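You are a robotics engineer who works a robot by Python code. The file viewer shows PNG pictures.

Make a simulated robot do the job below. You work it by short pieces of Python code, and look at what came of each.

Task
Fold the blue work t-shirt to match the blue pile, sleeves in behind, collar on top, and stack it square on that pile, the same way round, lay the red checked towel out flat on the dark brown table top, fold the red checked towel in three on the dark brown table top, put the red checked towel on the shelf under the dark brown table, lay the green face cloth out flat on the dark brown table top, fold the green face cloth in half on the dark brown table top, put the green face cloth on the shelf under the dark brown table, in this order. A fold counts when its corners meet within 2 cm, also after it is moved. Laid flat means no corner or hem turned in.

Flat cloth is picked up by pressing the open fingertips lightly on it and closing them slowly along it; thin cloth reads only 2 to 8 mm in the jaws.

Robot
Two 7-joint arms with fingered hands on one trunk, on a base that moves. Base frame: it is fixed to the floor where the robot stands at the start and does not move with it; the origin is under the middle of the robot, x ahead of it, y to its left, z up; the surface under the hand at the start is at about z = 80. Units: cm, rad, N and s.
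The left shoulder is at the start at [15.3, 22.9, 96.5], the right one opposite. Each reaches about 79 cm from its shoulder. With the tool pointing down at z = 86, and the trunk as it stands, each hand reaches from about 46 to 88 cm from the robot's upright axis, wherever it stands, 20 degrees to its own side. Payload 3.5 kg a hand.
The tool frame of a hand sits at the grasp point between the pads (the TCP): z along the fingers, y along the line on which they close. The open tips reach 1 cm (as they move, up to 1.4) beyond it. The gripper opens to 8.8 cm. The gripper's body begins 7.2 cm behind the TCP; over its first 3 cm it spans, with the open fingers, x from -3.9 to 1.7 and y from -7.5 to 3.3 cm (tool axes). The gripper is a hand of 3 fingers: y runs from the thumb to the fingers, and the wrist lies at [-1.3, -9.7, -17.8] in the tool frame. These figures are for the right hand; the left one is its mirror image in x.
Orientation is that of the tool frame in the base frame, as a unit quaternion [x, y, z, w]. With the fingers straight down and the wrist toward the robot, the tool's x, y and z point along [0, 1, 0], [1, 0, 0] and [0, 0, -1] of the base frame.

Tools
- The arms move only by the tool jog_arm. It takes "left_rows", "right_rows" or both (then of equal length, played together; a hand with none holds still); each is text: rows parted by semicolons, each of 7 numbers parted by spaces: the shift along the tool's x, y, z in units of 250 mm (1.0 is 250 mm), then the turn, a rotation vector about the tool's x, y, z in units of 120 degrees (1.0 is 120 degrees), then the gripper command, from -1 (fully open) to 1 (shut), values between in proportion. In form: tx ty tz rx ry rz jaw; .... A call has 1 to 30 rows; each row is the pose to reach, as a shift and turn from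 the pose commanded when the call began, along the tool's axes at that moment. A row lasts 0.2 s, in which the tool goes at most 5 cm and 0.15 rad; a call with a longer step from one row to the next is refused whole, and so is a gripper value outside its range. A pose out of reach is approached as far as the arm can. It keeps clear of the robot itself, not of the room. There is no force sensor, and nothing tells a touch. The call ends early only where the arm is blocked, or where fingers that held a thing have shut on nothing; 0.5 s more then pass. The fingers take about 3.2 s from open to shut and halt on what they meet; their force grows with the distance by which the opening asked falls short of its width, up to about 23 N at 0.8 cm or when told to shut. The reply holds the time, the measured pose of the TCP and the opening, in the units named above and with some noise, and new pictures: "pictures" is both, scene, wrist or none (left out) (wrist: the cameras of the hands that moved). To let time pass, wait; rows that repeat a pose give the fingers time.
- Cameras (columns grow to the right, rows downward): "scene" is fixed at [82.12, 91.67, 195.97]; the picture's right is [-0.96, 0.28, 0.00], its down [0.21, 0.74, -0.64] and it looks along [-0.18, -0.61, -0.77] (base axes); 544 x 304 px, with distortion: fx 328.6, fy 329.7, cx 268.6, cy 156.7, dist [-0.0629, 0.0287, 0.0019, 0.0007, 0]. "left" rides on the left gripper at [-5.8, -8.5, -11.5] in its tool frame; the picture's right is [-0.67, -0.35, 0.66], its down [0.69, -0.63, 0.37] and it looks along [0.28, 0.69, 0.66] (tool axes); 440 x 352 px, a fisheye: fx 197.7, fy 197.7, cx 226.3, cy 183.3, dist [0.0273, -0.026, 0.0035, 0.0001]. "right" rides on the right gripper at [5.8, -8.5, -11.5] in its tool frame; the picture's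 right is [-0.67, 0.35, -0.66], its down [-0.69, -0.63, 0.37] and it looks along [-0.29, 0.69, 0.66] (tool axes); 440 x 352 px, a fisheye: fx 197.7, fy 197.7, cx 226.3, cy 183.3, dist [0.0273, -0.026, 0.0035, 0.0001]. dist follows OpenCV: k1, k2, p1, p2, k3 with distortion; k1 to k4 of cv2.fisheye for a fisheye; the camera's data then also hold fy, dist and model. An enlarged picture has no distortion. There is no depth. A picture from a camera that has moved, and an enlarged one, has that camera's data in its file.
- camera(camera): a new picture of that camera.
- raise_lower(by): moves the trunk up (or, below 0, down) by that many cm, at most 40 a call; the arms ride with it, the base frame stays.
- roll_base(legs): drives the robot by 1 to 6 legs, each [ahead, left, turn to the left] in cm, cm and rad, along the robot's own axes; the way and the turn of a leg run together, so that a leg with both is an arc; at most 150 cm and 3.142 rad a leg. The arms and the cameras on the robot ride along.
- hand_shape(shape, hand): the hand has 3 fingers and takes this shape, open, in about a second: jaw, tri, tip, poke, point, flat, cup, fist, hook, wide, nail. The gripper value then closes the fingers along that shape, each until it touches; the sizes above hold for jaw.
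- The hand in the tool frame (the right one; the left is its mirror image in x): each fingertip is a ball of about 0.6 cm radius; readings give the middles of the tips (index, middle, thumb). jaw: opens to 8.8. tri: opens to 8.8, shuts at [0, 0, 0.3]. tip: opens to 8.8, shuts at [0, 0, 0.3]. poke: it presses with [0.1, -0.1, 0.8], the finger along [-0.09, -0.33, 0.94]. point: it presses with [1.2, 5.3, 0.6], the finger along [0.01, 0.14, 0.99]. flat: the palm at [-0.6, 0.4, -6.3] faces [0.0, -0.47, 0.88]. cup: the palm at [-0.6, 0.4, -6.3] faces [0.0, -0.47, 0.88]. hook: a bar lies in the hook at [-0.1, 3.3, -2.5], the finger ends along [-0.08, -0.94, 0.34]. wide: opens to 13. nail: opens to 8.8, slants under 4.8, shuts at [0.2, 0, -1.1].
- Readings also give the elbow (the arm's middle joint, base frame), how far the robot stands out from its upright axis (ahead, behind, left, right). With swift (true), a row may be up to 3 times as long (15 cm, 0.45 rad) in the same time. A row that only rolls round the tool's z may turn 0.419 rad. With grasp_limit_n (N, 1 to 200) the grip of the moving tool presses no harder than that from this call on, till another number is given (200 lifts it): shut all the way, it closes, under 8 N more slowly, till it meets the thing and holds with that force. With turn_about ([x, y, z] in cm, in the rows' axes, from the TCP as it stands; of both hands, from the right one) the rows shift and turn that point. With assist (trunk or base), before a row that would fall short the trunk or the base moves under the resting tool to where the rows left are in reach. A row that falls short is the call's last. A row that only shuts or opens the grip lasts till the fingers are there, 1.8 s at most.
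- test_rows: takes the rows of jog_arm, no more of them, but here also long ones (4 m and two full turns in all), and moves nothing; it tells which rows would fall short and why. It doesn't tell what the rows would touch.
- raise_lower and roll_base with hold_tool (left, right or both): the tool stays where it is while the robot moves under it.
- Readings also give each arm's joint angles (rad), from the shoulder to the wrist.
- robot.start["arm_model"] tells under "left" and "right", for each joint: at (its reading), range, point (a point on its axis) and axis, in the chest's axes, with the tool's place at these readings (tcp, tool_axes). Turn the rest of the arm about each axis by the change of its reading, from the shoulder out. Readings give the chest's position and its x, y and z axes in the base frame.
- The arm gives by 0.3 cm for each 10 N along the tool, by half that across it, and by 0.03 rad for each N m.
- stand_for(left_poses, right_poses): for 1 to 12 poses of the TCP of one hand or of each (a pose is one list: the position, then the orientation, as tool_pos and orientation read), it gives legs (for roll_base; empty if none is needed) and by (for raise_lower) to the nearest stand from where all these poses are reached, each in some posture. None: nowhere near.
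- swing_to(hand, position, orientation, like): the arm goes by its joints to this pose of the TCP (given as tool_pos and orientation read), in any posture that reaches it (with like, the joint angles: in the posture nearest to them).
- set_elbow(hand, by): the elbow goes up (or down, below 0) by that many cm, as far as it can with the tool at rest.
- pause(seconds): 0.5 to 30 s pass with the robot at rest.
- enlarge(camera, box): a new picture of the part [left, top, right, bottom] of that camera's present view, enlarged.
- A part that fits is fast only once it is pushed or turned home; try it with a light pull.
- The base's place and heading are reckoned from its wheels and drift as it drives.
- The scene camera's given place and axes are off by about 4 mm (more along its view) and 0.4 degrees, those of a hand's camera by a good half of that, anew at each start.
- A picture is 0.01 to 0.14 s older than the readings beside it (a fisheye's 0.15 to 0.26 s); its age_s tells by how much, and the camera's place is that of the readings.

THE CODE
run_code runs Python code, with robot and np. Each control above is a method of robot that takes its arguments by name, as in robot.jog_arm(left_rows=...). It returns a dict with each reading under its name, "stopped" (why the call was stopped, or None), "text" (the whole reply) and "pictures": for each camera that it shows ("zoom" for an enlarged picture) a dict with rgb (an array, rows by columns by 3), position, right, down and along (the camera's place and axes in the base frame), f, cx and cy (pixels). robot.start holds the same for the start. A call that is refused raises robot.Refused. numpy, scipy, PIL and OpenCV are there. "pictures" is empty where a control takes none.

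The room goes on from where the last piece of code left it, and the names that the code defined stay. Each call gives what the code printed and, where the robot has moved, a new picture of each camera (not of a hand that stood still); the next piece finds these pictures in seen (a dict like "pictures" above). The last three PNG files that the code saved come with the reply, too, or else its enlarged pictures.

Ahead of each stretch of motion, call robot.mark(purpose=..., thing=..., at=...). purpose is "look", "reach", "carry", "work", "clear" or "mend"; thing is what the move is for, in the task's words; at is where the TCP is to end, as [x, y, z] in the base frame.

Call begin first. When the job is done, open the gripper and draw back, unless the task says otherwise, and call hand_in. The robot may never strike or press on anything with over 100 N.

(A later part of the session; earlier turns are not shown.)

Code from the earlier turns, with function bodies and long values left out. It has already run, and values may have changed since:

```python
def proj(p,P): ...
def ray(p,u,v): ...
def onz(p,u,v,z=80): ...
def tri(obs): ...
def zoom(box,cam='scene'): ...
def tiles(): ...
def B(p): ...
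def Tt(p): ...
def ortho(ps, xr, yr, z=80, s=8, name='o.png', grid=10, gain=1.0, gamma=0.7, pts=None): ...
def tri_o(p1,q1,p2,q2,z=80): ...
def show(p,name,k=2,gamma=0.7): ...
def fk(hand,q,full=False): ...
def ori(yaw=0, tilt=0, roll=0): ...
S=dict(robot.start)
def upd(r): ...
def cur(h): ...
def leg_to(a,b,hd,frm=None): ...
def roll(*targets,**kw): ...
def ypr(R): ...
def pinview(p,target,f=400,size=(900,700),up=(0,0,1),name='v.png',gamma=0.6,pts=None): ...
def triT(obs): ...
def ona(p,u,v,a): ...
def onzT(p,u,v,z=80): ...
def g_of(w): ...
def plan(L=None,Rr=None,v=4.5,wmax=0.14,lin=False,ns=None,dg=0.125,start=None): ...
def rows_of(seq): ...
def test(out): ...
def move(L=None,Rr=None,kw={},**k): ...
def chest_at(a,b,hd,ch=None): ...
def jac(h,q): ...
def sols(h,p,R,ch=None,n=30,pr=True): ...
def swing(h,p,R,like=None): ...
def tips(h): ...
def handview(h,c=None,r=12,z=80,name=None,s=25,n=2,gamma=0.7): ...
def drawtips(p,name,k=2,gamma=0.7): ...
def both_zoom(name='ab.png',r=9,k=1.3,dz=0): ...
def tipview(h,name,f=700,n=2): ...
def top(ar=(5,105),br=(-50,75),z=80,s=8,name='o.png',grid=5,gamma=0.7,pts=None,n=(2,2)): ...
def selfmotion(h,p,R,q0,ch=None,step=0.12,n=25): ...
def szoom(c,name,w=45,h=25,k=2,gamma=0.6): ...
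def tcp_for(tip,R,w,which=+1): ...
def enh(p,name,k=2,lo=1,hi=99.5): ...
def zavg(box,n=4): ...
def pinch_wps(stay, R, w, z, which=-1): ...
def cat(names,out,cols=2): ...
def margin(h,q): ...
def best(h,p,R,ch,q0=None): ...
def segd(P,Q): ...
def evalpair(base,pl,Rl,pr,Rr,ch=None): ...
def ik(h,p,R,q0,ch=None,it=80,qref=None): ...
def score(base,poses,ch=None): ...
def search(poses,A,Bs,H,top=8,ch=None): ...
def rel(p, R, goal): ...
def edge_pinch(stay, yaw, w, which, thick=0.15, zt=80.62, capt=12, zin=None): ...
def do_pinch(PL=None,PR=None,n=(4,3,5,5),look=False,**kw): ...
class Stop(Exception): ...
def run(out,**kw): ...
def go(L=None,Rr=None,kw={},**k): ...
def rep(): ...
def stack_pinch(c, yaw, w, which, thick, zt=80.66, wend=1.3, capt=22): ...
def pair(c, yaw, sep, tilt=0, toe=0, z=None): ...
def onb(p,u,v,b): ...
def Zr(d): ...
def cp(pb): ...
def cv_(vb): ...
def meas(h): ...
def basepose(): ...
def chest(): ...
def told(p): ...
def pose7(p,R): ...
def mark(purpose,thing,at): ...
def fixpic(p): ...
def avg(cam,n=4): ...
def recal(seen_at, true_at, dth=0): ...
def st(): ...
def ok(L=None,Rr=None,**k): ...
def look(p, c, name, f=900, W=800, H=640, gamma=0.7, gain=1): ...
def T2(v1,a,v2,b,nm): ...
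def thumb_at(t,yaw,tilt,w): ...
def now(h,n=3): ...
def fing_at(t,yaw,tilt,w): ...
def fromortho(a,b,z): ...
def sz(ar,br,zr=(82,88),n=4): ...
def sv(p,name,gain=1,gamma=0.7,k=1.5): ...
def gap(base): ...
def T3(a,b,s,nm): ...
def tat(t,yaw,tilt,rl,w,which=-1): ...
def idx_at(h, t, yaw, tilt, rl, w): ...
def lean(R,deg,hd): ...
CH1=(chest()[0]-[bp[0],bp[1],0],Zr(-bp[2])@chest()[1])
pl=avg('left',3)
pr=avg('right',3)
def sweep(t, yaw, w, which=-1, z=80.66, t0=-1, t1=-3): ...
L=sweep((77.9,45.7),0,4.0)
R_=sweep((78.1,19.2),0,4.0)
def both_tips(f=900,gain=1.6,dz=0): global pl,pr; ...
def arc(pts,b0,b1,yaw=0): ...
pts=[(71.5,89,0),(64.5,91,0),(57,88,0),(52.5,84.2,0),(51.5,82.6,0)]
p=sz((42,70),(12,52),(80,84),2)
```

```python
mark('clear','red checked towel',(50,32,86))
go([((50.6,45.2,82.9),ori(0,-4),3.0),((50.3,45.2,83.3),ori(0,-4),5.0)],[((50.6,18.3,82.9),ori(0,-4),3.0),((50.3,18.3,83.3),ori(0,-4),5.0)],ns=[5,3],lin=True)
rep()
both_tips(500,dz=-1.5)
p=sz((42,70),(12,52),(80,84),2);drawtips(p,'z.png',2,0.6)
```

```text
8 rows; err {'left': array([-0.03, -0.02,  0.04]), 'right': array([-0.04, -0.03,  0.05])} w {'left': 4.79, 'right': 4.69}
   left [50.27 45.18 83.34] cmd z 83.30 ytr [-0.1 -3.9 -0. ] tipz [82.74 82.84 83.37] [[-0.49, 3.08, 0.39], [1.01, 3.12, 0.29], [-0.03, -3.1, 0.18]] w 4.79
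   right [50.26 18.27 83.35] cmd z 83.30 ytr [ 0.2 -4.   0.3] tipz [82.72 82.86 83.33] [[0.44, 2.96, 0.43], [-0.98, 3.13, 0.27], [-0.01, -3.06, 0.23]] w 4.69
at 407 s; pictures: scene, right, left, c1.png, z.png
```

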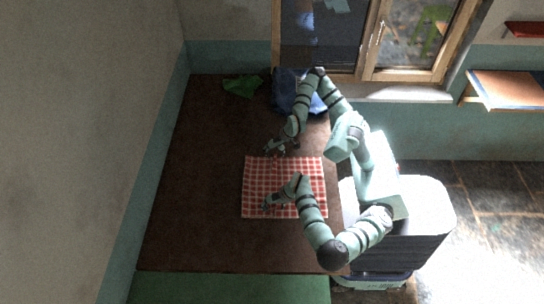

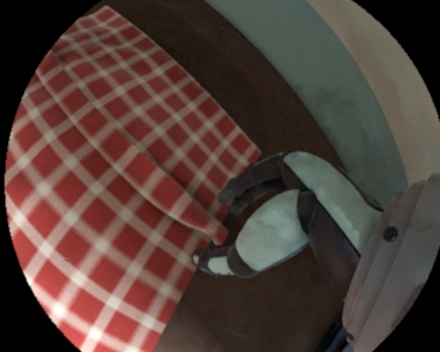

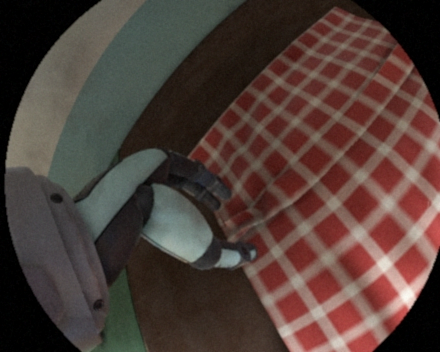

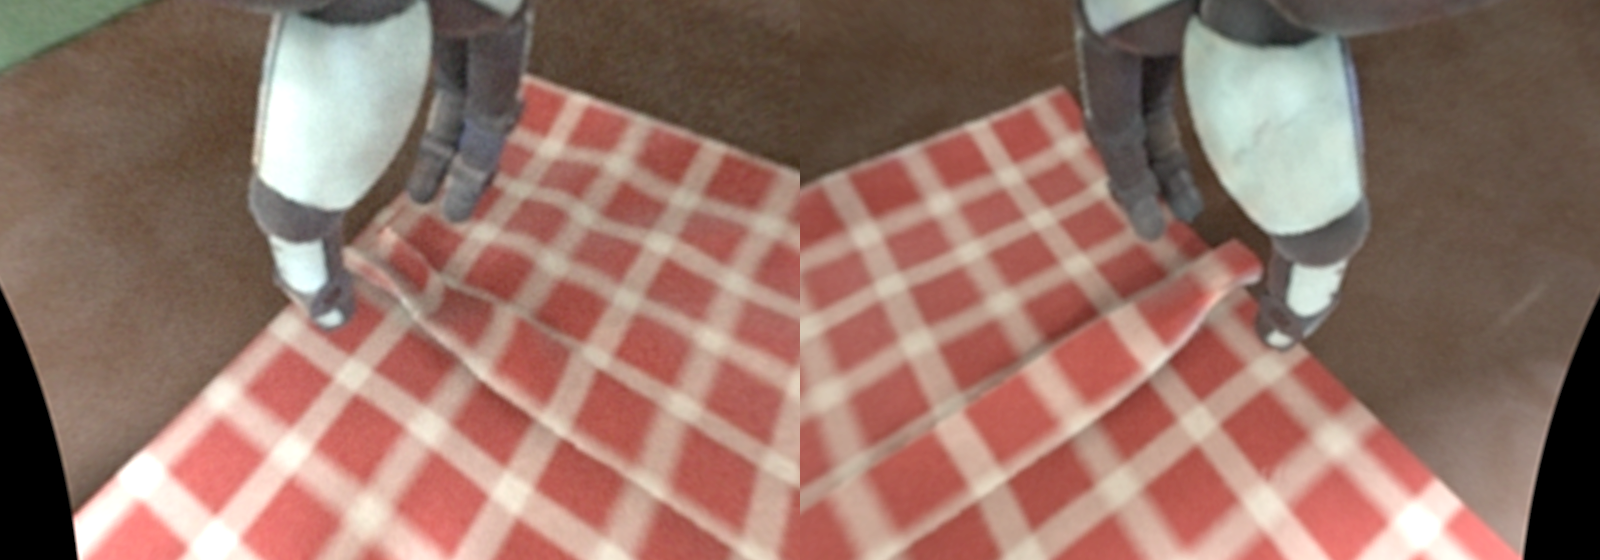

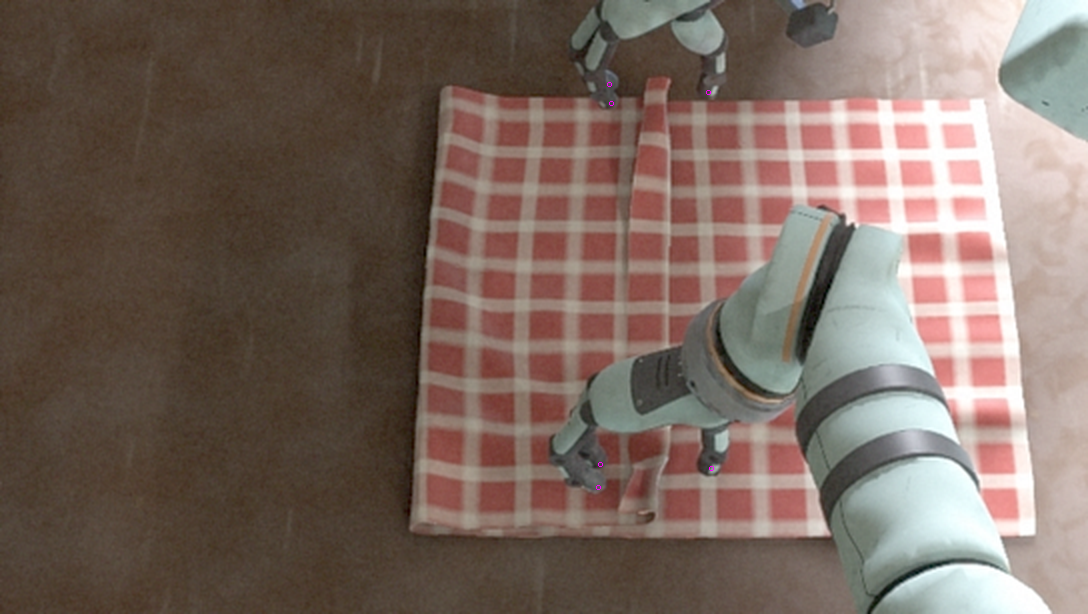

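```python
mark('mend','red checked towel',(46,32,82))
def fsweep(b): return [tat([54.6,b,82.4],0,-12,0,3.4,1),tat([54.4,b,81.1],0,-14,0,3.4,1),tat([50.5,b,81.1],0,-14,0,3.4,1),tat([47.6,b,81.15],0,-15,0,3.4,1),tat([47.2,b,84.5],0,-15,0,3.4,1)]
go(fsweep(42.2),fsweep(21.4),ns=[2,2,4,3,2],lin=True)
rep()
both_tips(420,dz=-4)
ps=top((15,75),(0,60),z=80.3,s=14,name='t.png',n=(2,2))
```

```text
13 rows; err {'left': array([-0.06, -0.02, -0.01]), 'right': array([ 0.  , -0.05, -0.  ])} w {'left': 3.4, 'right': 3.47}
   left [44.97 42.18 85.33] cmd z 85.34 ytr [ -0.1 -14.8   0. ] tipz [84.46 84.46 85.75] [[-0.52, 2.28, 0.3], [0.93, 2.21, 0.32], [-0.02, -2.36, 0.19]] w 3.4
   right [45.03 21.35 85.34] cmd z 85.34 ytr [  0.1 -14.7  -0.1] tipz [84.33 84.48 85.75] [[0.48, 2.32, 0.43], [-0.88, 2.26, 0.3], [-0.03, -2.38, 0.2]] w 3.47
at 410 s; pictures: scene, right, left, c1.png, t.png
```

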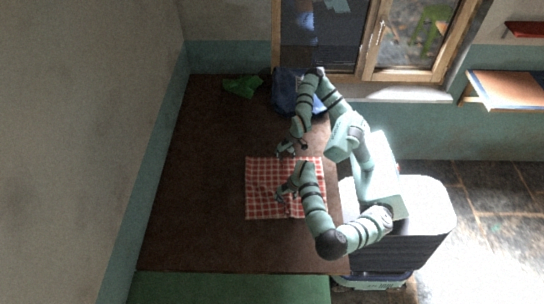

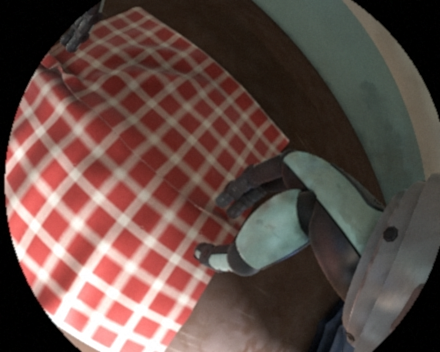

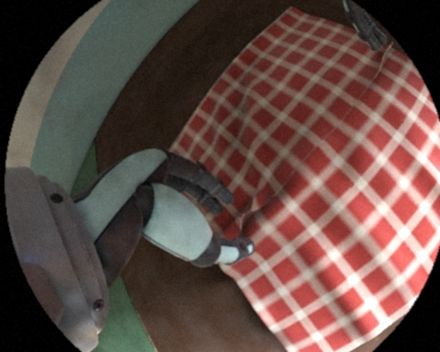

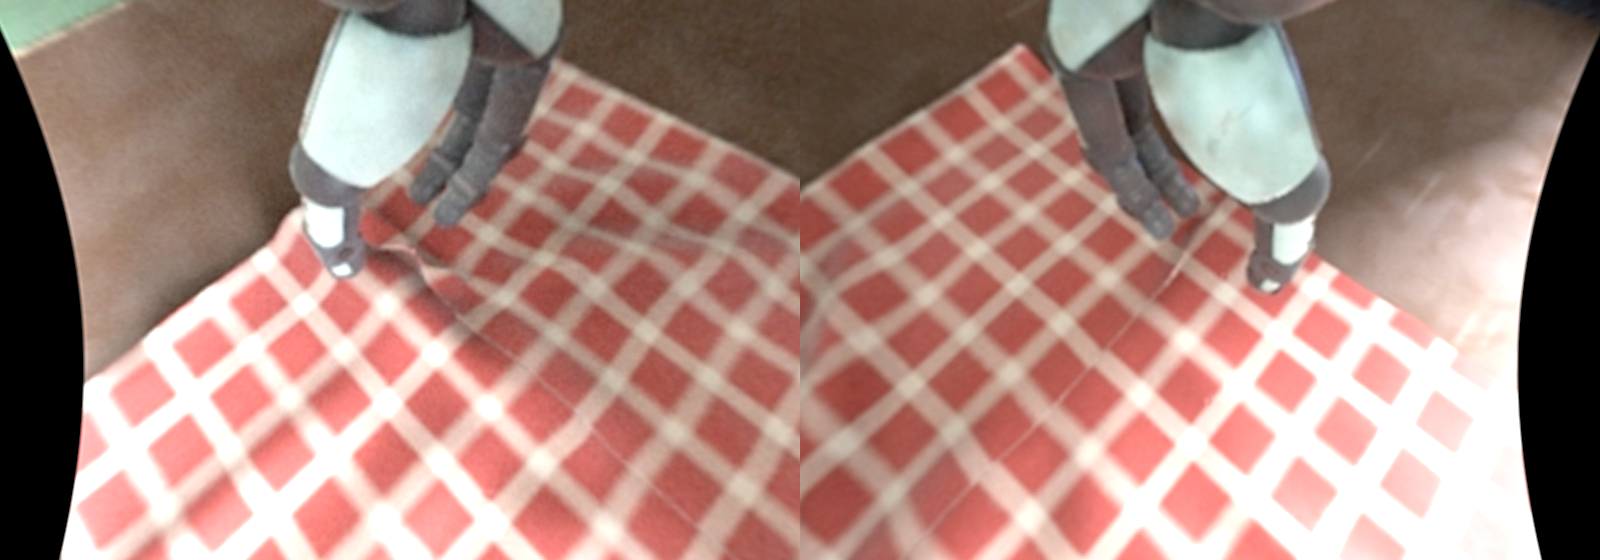

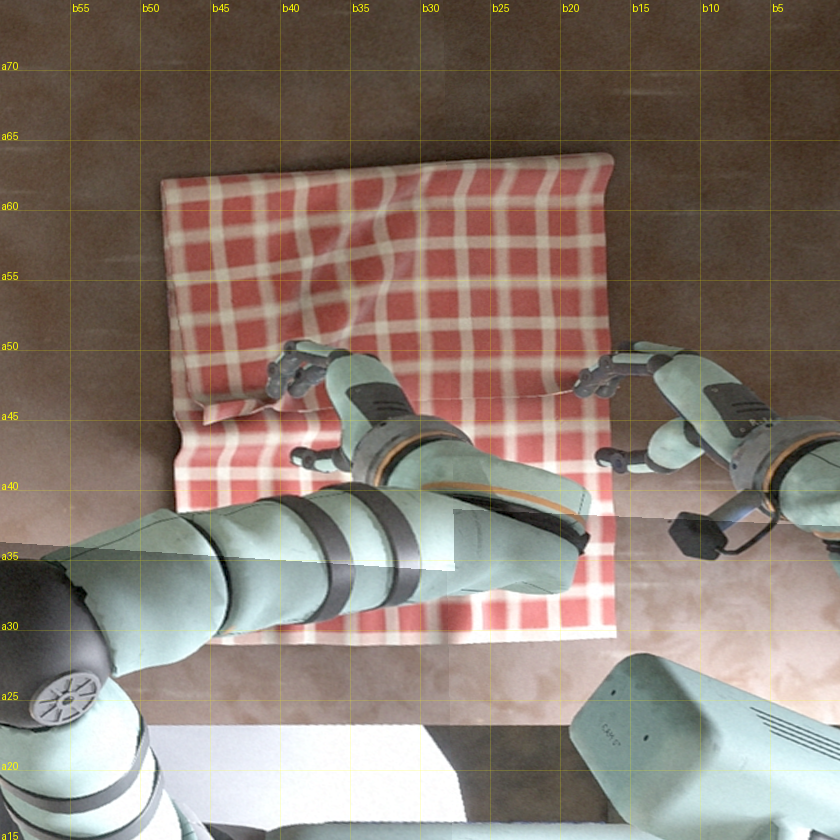

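```python
mark('reach','red checked towel',(31,32,82))
roll((-22,32,0))
go([((30,47,88),ori(0,0),4.0)],[((30,17,88),ori(0,0),4.0)],v=3)
rep()
for h in('left','right'): print(h,Tt(cp(S[h+'_elbow'])).round(1))
ps=top((20,70),(5,55),z=80.3,s=18,name='t.png',n=(2,2))
pl=avg('left',3);pr=avg('right',3)
vl=look(pl,(45,42,80),'a1.png',f=800,gain=1.1);vr=look(pr,(45,22,80),'a2.png',f=800,gain=1.1);cat(['a1.png','a2.png'],'c1.png')
p=sz((40,52),(38,50),(80,82),3);sv(p,'z.png',1.3,0.8,2)
```

```text
roll [[-18.19, -0.41, -0.0001]] stopped None base [-22.6  31.8  -0.2]
3 rows; err {'left': array([-0.07,  0.01,  0.05]), 'right': array([-0.  , -0.02,  0.02])} w {'left': 3.94, 'right': 3.88}
   left [29.93 47.01 88.05] cmd z 88.00 ytr [-0.2  0.2  0. ] tipz [87.76 87.76 87.81] [[-0.44, 2.53, 0.3], [1.01, 2.62, 0.3], [0.03, -2.66, 0.23]] w 3.94
   right [30.   16.98 88.02] cmd z 88.00 ytr [0.2 0.1 0.2] tipz [87.58 87.71 87.77] [[0.53, 2.58, 0.45], [-0.96, 2.63, 0.31], [-0.05, -2.54, 0.24]] w 3.88
left [ 11.8  76.  105.1]
right [ 11.8 -12.  105.5]
at 413 s; pictures: scene, right, left, t.png, c1.png, z.png
```

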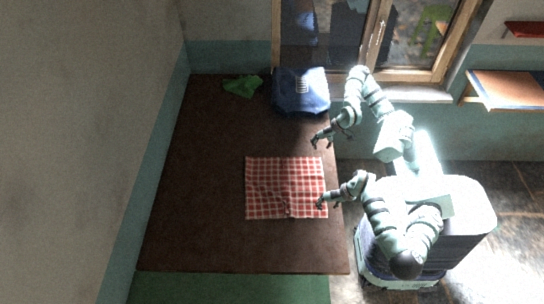

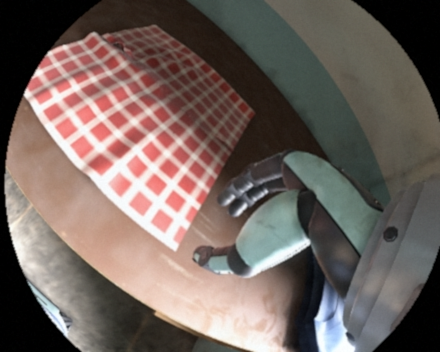

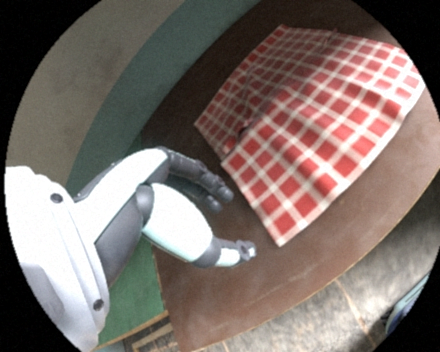

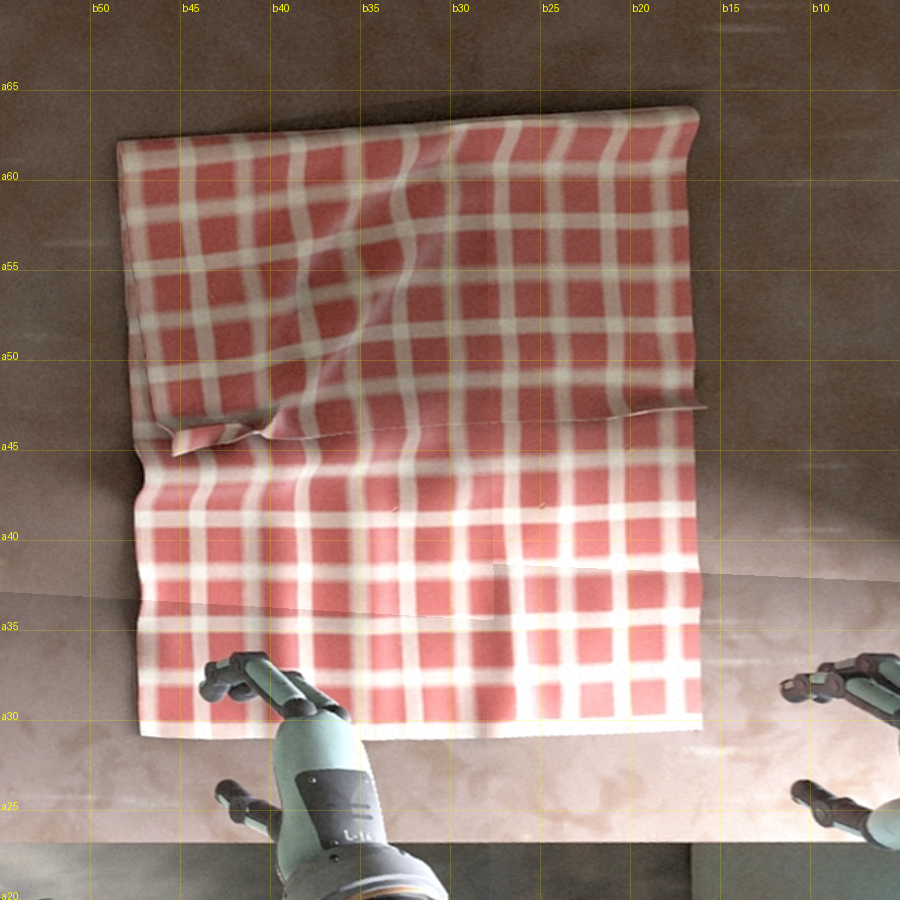

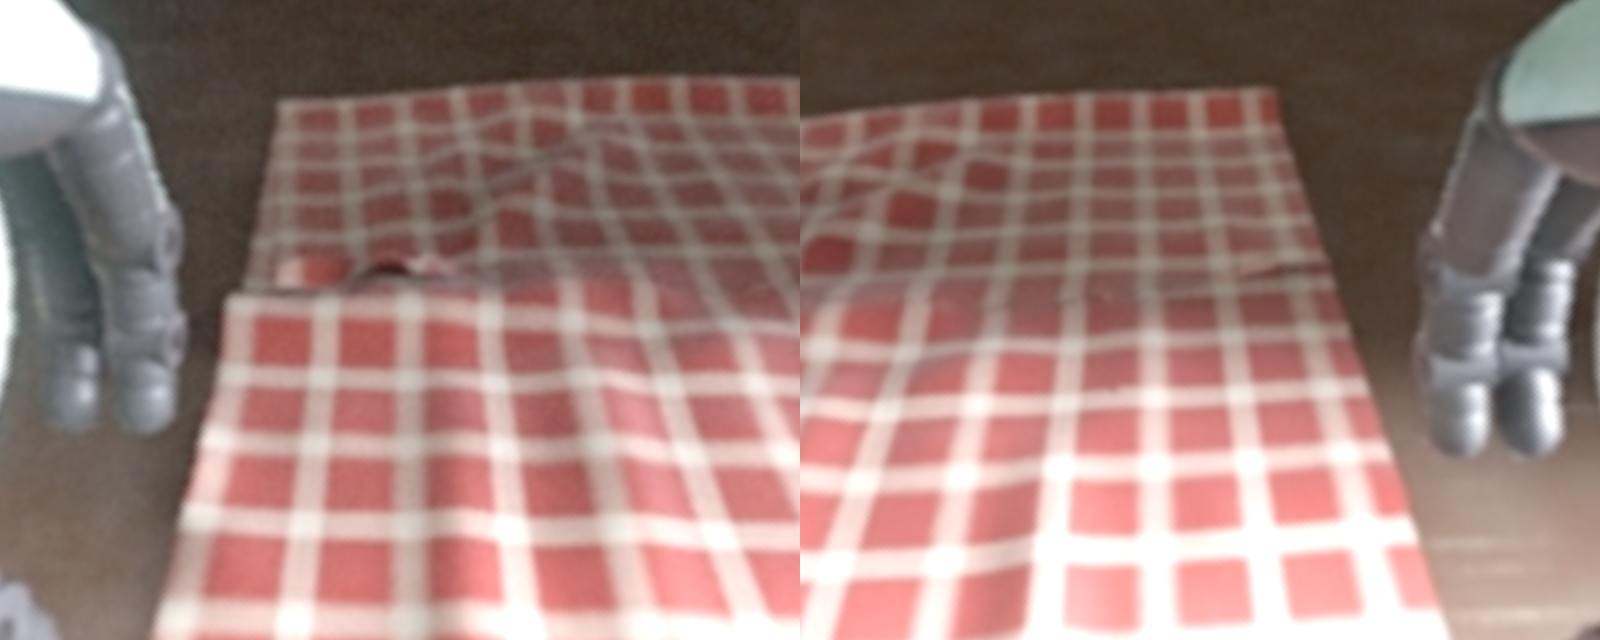

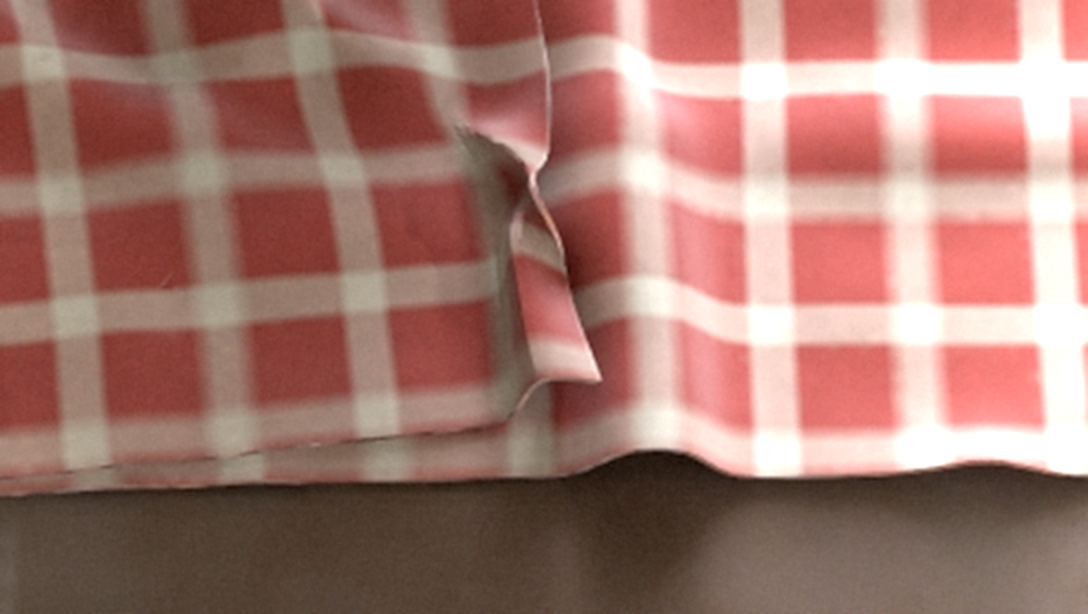

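```python
mark('mend','red checked towel',(46,43,81))
t_=(42.6,40.6)
go([tat([40.5,41.5,85],25,0,0,5.4),tat([*t_,82],31,1,0,5.4),tat([*t_,80.62],31,2.2,0,5.4),tat([*t_,80.62],31,1.8,0,8.2),tat([*t_,84.5],31,1,0,8.2)],ns=[4,2,2,6,2],lin=True)
rep()
ps=top((20,70),(5,55),z=80.3,s=18,name='t.png',n=(2,2))
pl=avg('left',3)
ortho(pl,(36,66),(26,54),z=80.3,s=25,name='a1.png',grid=2,gain=1.2,pts=tips('left'))
```

```text
16 rows; err {'left': array([-0.02, -0.03,  0.06])} w {'left': 8.09}
   left [46.62 43.   84.89] cmd z 84.83 ytr [31.1  1.1 -0.2] tipz [84.59 84.59 84.55] [[-0.56, 4.36, 0.39], [0.92, 4.58, 0.39], [0.01, -4.46, 0.25]] w 8.09
   right [29.97 16.96 88.  ] cmd z 88.00 ytr [0.2 0.1 0.1] tipz [87.55 87.69 87.76] [[0.53, 2.58, 0.45], [-0.96, 2.63, 0.31], [-0.05, -2.54, 0.24]] w 3.88
at 416 s; pictures: scene, left, t.png, a1.png
```

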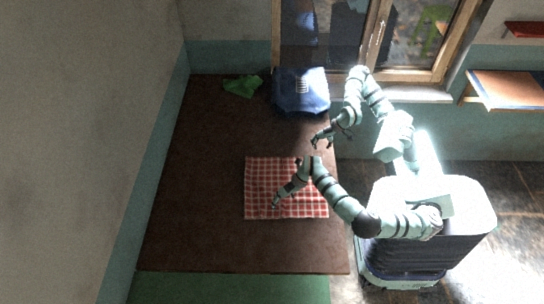

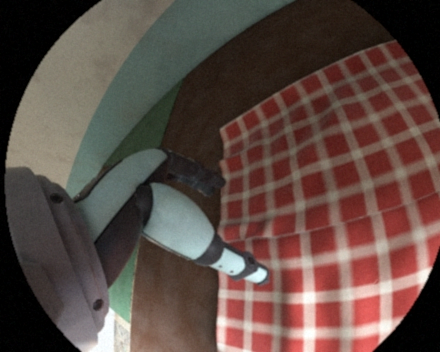

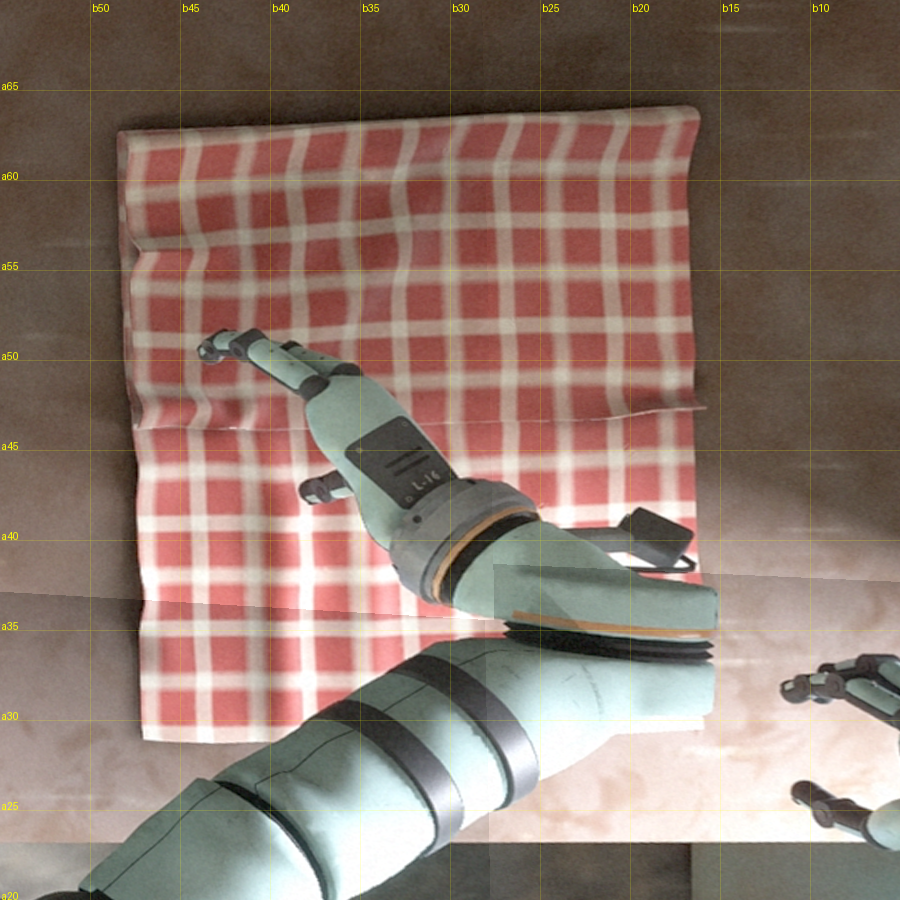

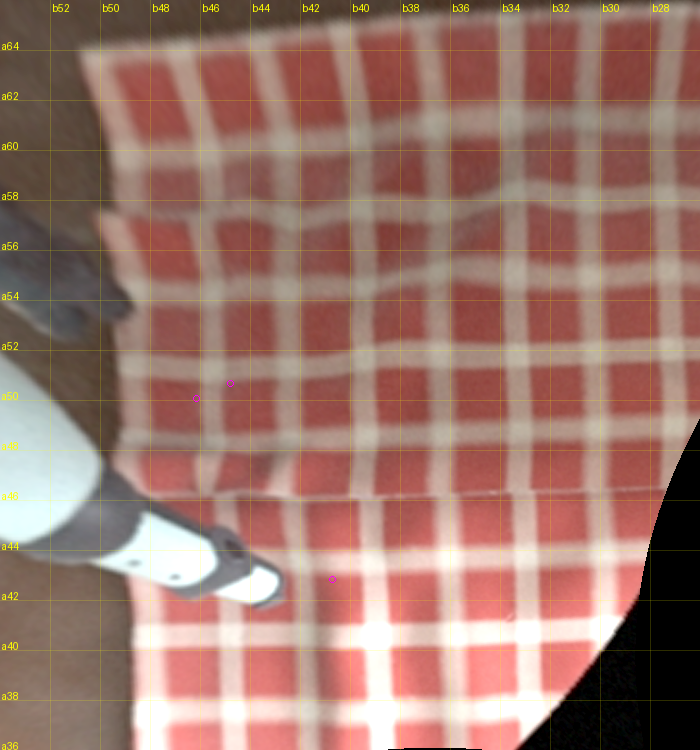

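```python
for ba in (-35,-38):
  for w,t in [(3.6,0),(3.6,33),(2.3,35)]:
    l=tat([25,45,80.7],0,t,0,w,1);r_=tat([25,18.2,80.7],0,t,0,w,1)
    evalpair((ba,31.8,0),l[0],l[1],r_[0],r_[1],ch=CH1)
```

```text
(-35, 31.8, 0) L e0.0 m0.32 [ 2.1  1.3 -1.3  2.2  1.8 -1.8  2. ] [ 6. 74. 97.] | R e0.0 m0.31 [ 2.1  1.3 -1.2  2.2  1.8 -1.8  2. ] [  5. -11.  97.] d27
(-35, 31.8, 0) L e0.0 m0.00 [ 1.5  1.  -0.8  2.5  1.1 -2.3  2.2] [ 6. 74. 81.] | R e0.0 m0.00 [ 1.2  0.9 -0.5  2.5  1.  -2.3  1.9] [ 4. -7. 74.] d27
(-35, 31.8, 0) L e0.0 m0.00 [ 1.6  1.2 -1.   2.5  1.  -2.2  2.3] [ 7. 75. 86.] | R e0.0 m0.00 [ 1.4  1.  -0.7  2.5  1.  -2.2  2.1] [  5. -10.  80.] d27
(-38, 31.8, 0) L e0.0 m0.43 [ 2.1  1.2 -1.2  2.1  1.8 -1.8  1.9] [ 4. 73. 97.] | R e0.0 m0.42 [ 2.1  1.3 -1.2  2.1  1.8 -1.8  1.9] [  3. -10.  96.] d27
(-38, 31.8, 0) L e0.0 m0.10 [ 1.7  1.2 -1.   2.4  1.  -2.   2.2] [ 4. 75. 87.] | R e0.0 m0.09 [ 1.6  1.2 -1.   2.4  1.  -2.   2.2] [  3. -12.  87.] d27
(-38, 31.8, 0) L e0.0 m0.11 [ 1.6  1.2 -1.   2.4  0.9 -2.   2.2] [ 4. 75. 86.] | R e0.0 m0.10 [ 1.6  1.2 -1.   2.4  0.9 -2.   2.1] [  3. -12.  87.] d27
at 416 s; pictures: none, as the robot has not moved
```

```python
mark('reach','red checked towel',(31,32,82))
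roll((-42,31.8,0))
go([tat([32.2,44.8,84.5],0,-8,0,3.6,1)],[tat([32.8,18.4,84.5],0,-8,0,3.6,1)],v=4)
rep()
p=sz((20,40),(10,52),(80,86),2);drawtips(p,'z.png',2,0.9)
pl=avg('left',2);pr=avg('right',2)
ortho(pl,(18,42),(32,56),z=80.15,s=25,name='a1.png',grid=2,gamma=1,pts=tips('left'));ortho(pr,(18,42),(8,32),z=80.15,s=25,name='a2.png',grid=2,gamma=1,pts=tips('right'));cat(['a1.png','a2.png'],'c1.png')
```

```text
roll [[-19.38, 0.0, 0.0029]] stopped None base [-41.7  31.7   0.1]
9 rows; err {'left': array([-0.02,  0.05,  0.05]), 'right': array([-0.07,  0.02,  0.03])} w {'left': 3.91, 'right': 3.57}
   left [29.82 44.85 85.13] cmd z 85.08 ytr [-0.1 -7.8 -0.2] tipz [84.41 84.49 85.17] [[-0.48, 2.62, 0.37], [0.9, 2.46, 0.3], [0.05, -2.69, 0.33]] w 3.91
   right [30.37 18.42 85.11] cmd z 85.08 ytr [ 0.1 -8.  -0.1] tipz [84.4  84.48 85.24] [[0.49, 2.41, 0.38], [-0.94, 2.38, 0.3], [0.03, -2.5, 0.22]] w 3.57
at 421 s; pictures: scene, right, left, z.png, c1.png
```

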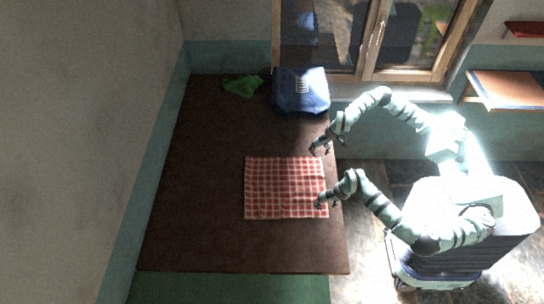

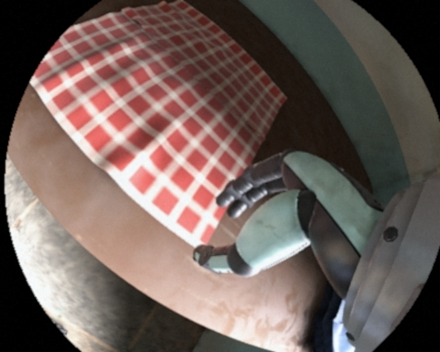

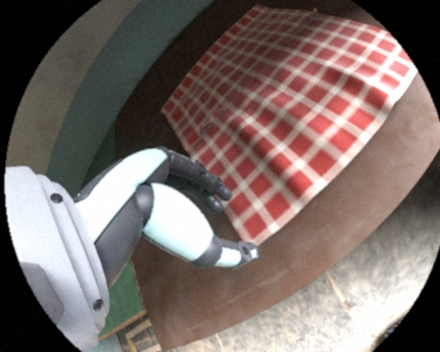

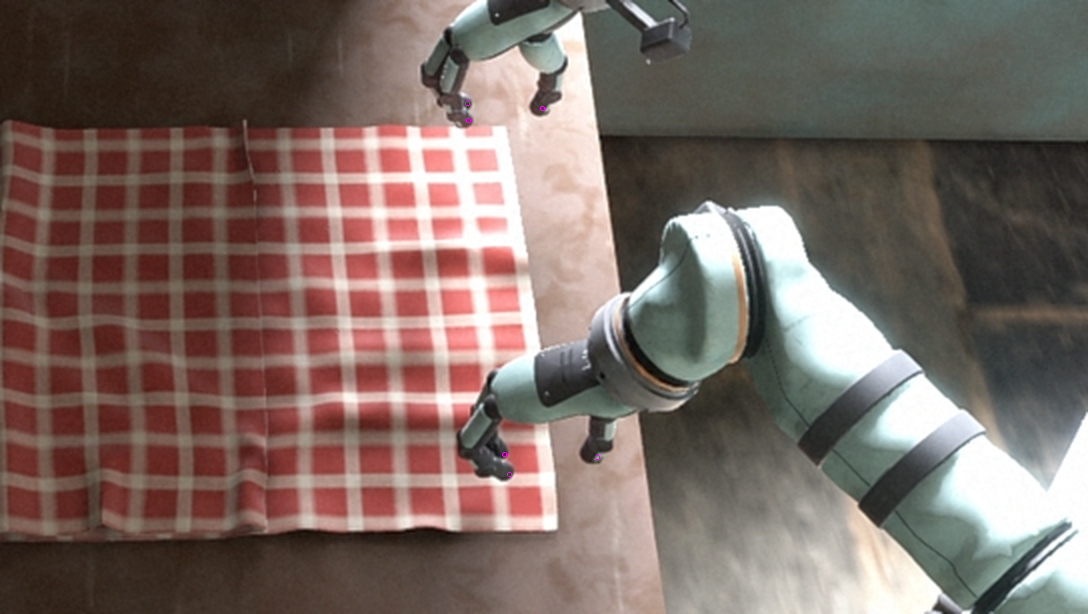

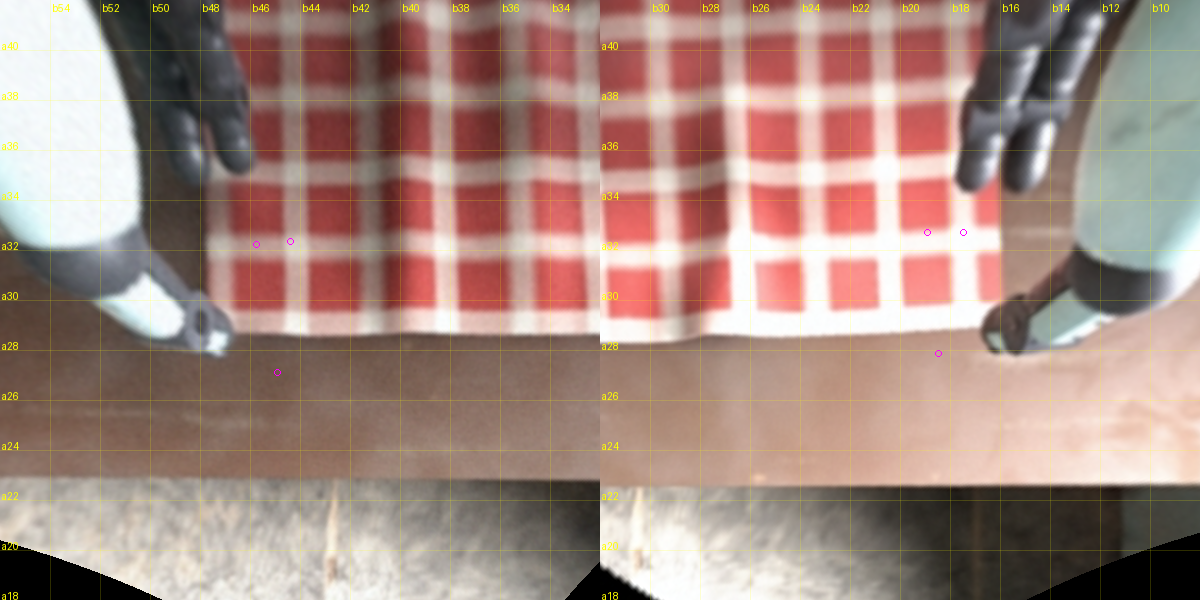

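```python
mark('work','red checked towel',(23,32,81))
go([tat([32.2,44.8,80.72],0,-8,0,3.6,1),tat([27.5,44.9,80.72],0,-6,0,3.6,1),tat([24.9,44.9,80.72],0,0,0,3.6,1)],
   [tat([32.7,18.4,80.72],0,-8,0,3.6,1),tat([27.7,18.2,80.72],0,-6,0,3.6,1),tat([24.9,18.1,80.72],0,0,0,3.6,1)],ns=[3,4,3],lin=True)
rep()
p=sz((15,40),(10,52),(80,86),2);drawtips(p,'z.png',2,0.9)
pl=avg('left',2);pr=avg('right',2)
ortho(pl,(14,34),(32,56),z=80.15,s=25,name='a1.png',grid=2,gamma=1,pts=tips('left'));ortho(pr,(14,34),(8,32),z=80.15,s=25,name='a2.png',grid=2,gamma=1,pts=tips('right'));cat(['a1.png','a2.png'],'c1.png')
ps=top((15,65),(5,55),z=80.3,s=18,name='t.png',n=(2,2))
```

```text
10 rows; err {'left': array([-0.07, -0.02,  0.18]), 'right': array([-0.06,  0.04,  0.13])} w {'left': 3.5, 'right': 3.77}
   left [22.41 44.88 81.15] cmd z 80.97 ytr [0.  0.2 0. ] tipz [80.76 80.74 80.93] [[-0.52, 2.44, 0.4], [0.99, 2.53, 0.42], [0.01, -2.4, 0.21]] w 3.5
   right [22.42 18.14 81.1 ] cmd z 80.97 ytr [ 0.   0.3 -0.1] tipz [80.84 80.82 80.86] [[0.46, 2.39, 0.27], [-0.94, 2.38, 0.3], [0.03, -2.5, 0.22]] w 3.77
at 423 s; pictures: scene, right, left, z.png, c1.png, t.png
```

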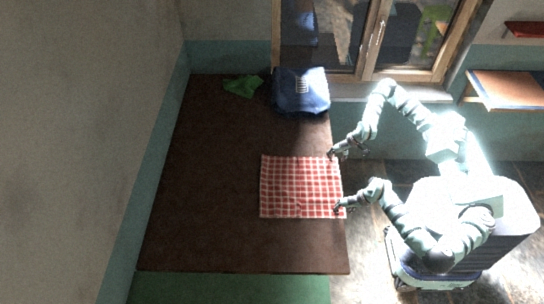

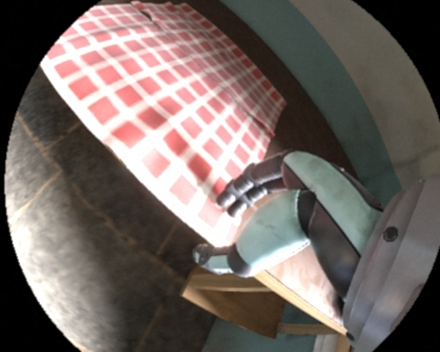

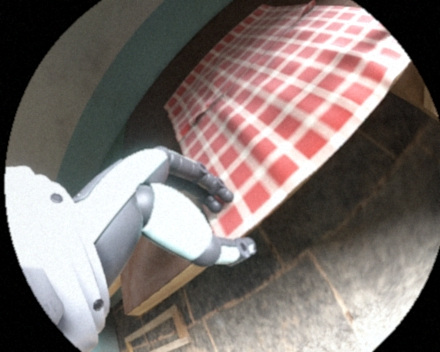

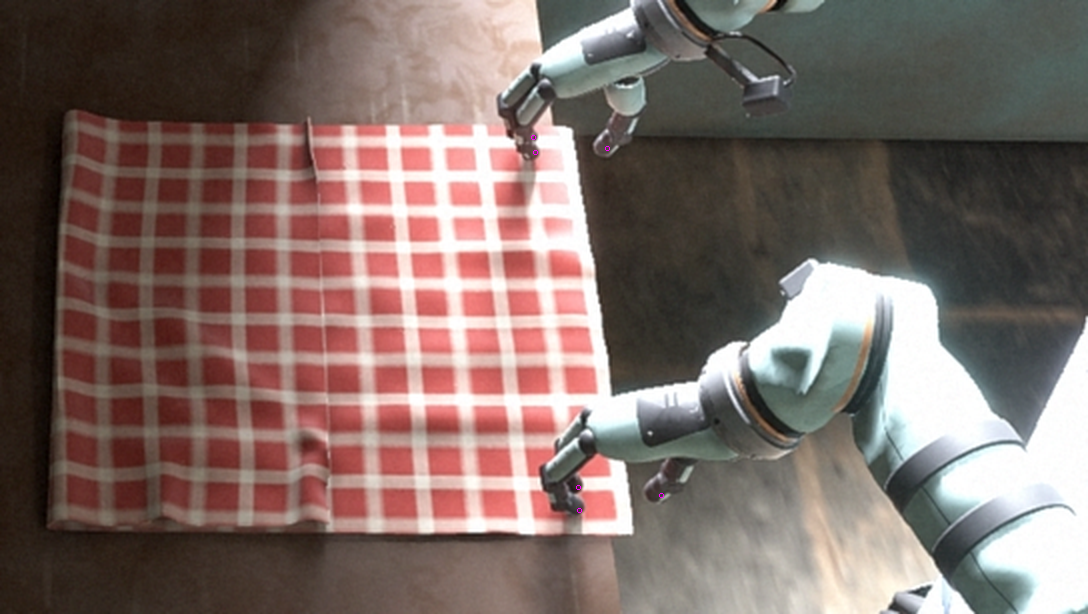

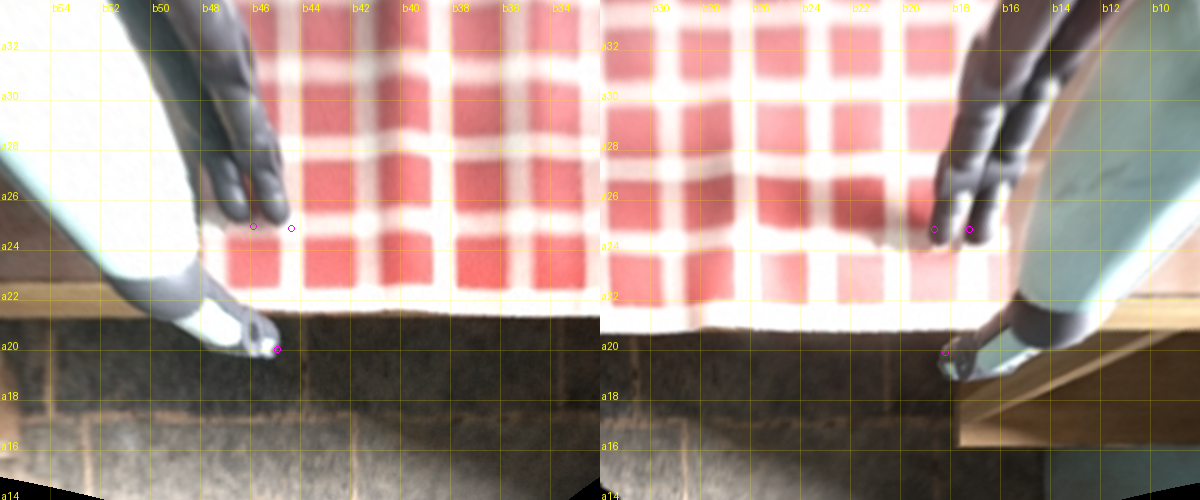

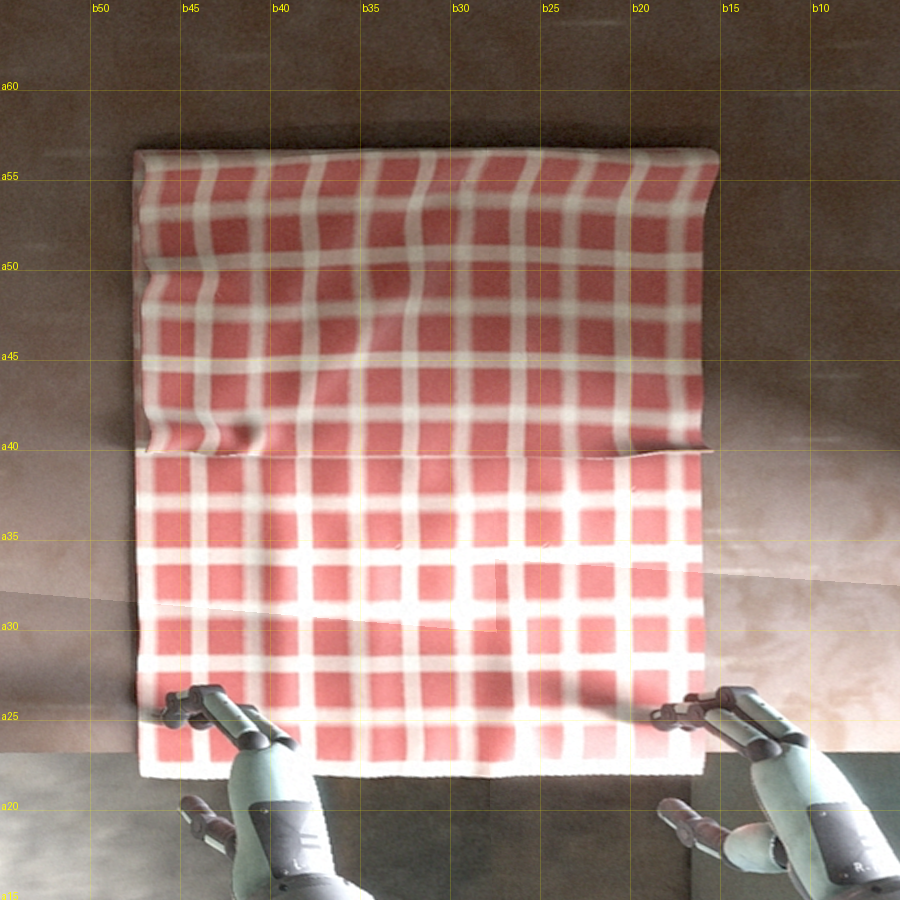

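```python
mark('reach','red checked towel',(24.3,31.5,81))
def scoop(f,z=80.75):
    return [tat([*f,z],0,24,0,3.7,1),tat([*f,z],0,24,0,2.3,1),tat([*f,z],0,10,0,1.7,1),tat([*f,z],0,-4,0,1.3,1),tat([*f,z],0,-7,0,0,1)]
go(scoop((24.9,44.9)),scoop((24.9,18.1)),ns=[3,3,2,2,3],lin=True,kw=dict(grasp_limit_n=10))
rep()
both_tips(700,gain=1.0)
p=sz((15,40),(10,52),(80,86),2);drawtips(p,'z.png',2,0.9)
```

```text
13 rows; err {'left': array([-0.08,  0.04,  0.09]), 'right': array([-0.04,  0.07,  0.16])} w {'left': 0.95, 'right': 1.22}
   left [24.23 44.94 81.16] cmd z 81.07 ytr [-0.  -6.9 -0.1] tipz [80.88 80.91 81.24] [[-0.51, 0.8, 0.19], [0.89, 0.8, 0.15], [-0.1, -0.32, -0.04]] w 0.95
   right [24.27 18.17 81.23] cmd z 81.07 ytr [ 0.2 -6.8  0.2] tipz [80.88 81.01 81.15] [[0.45, 0.79, 0.26], [-0.83, 0.92, 0.11], [0.12, -0.41, 0.13]] w 1.22
at 427 s; pictures: scene, right, left, c1.png, z.png
```

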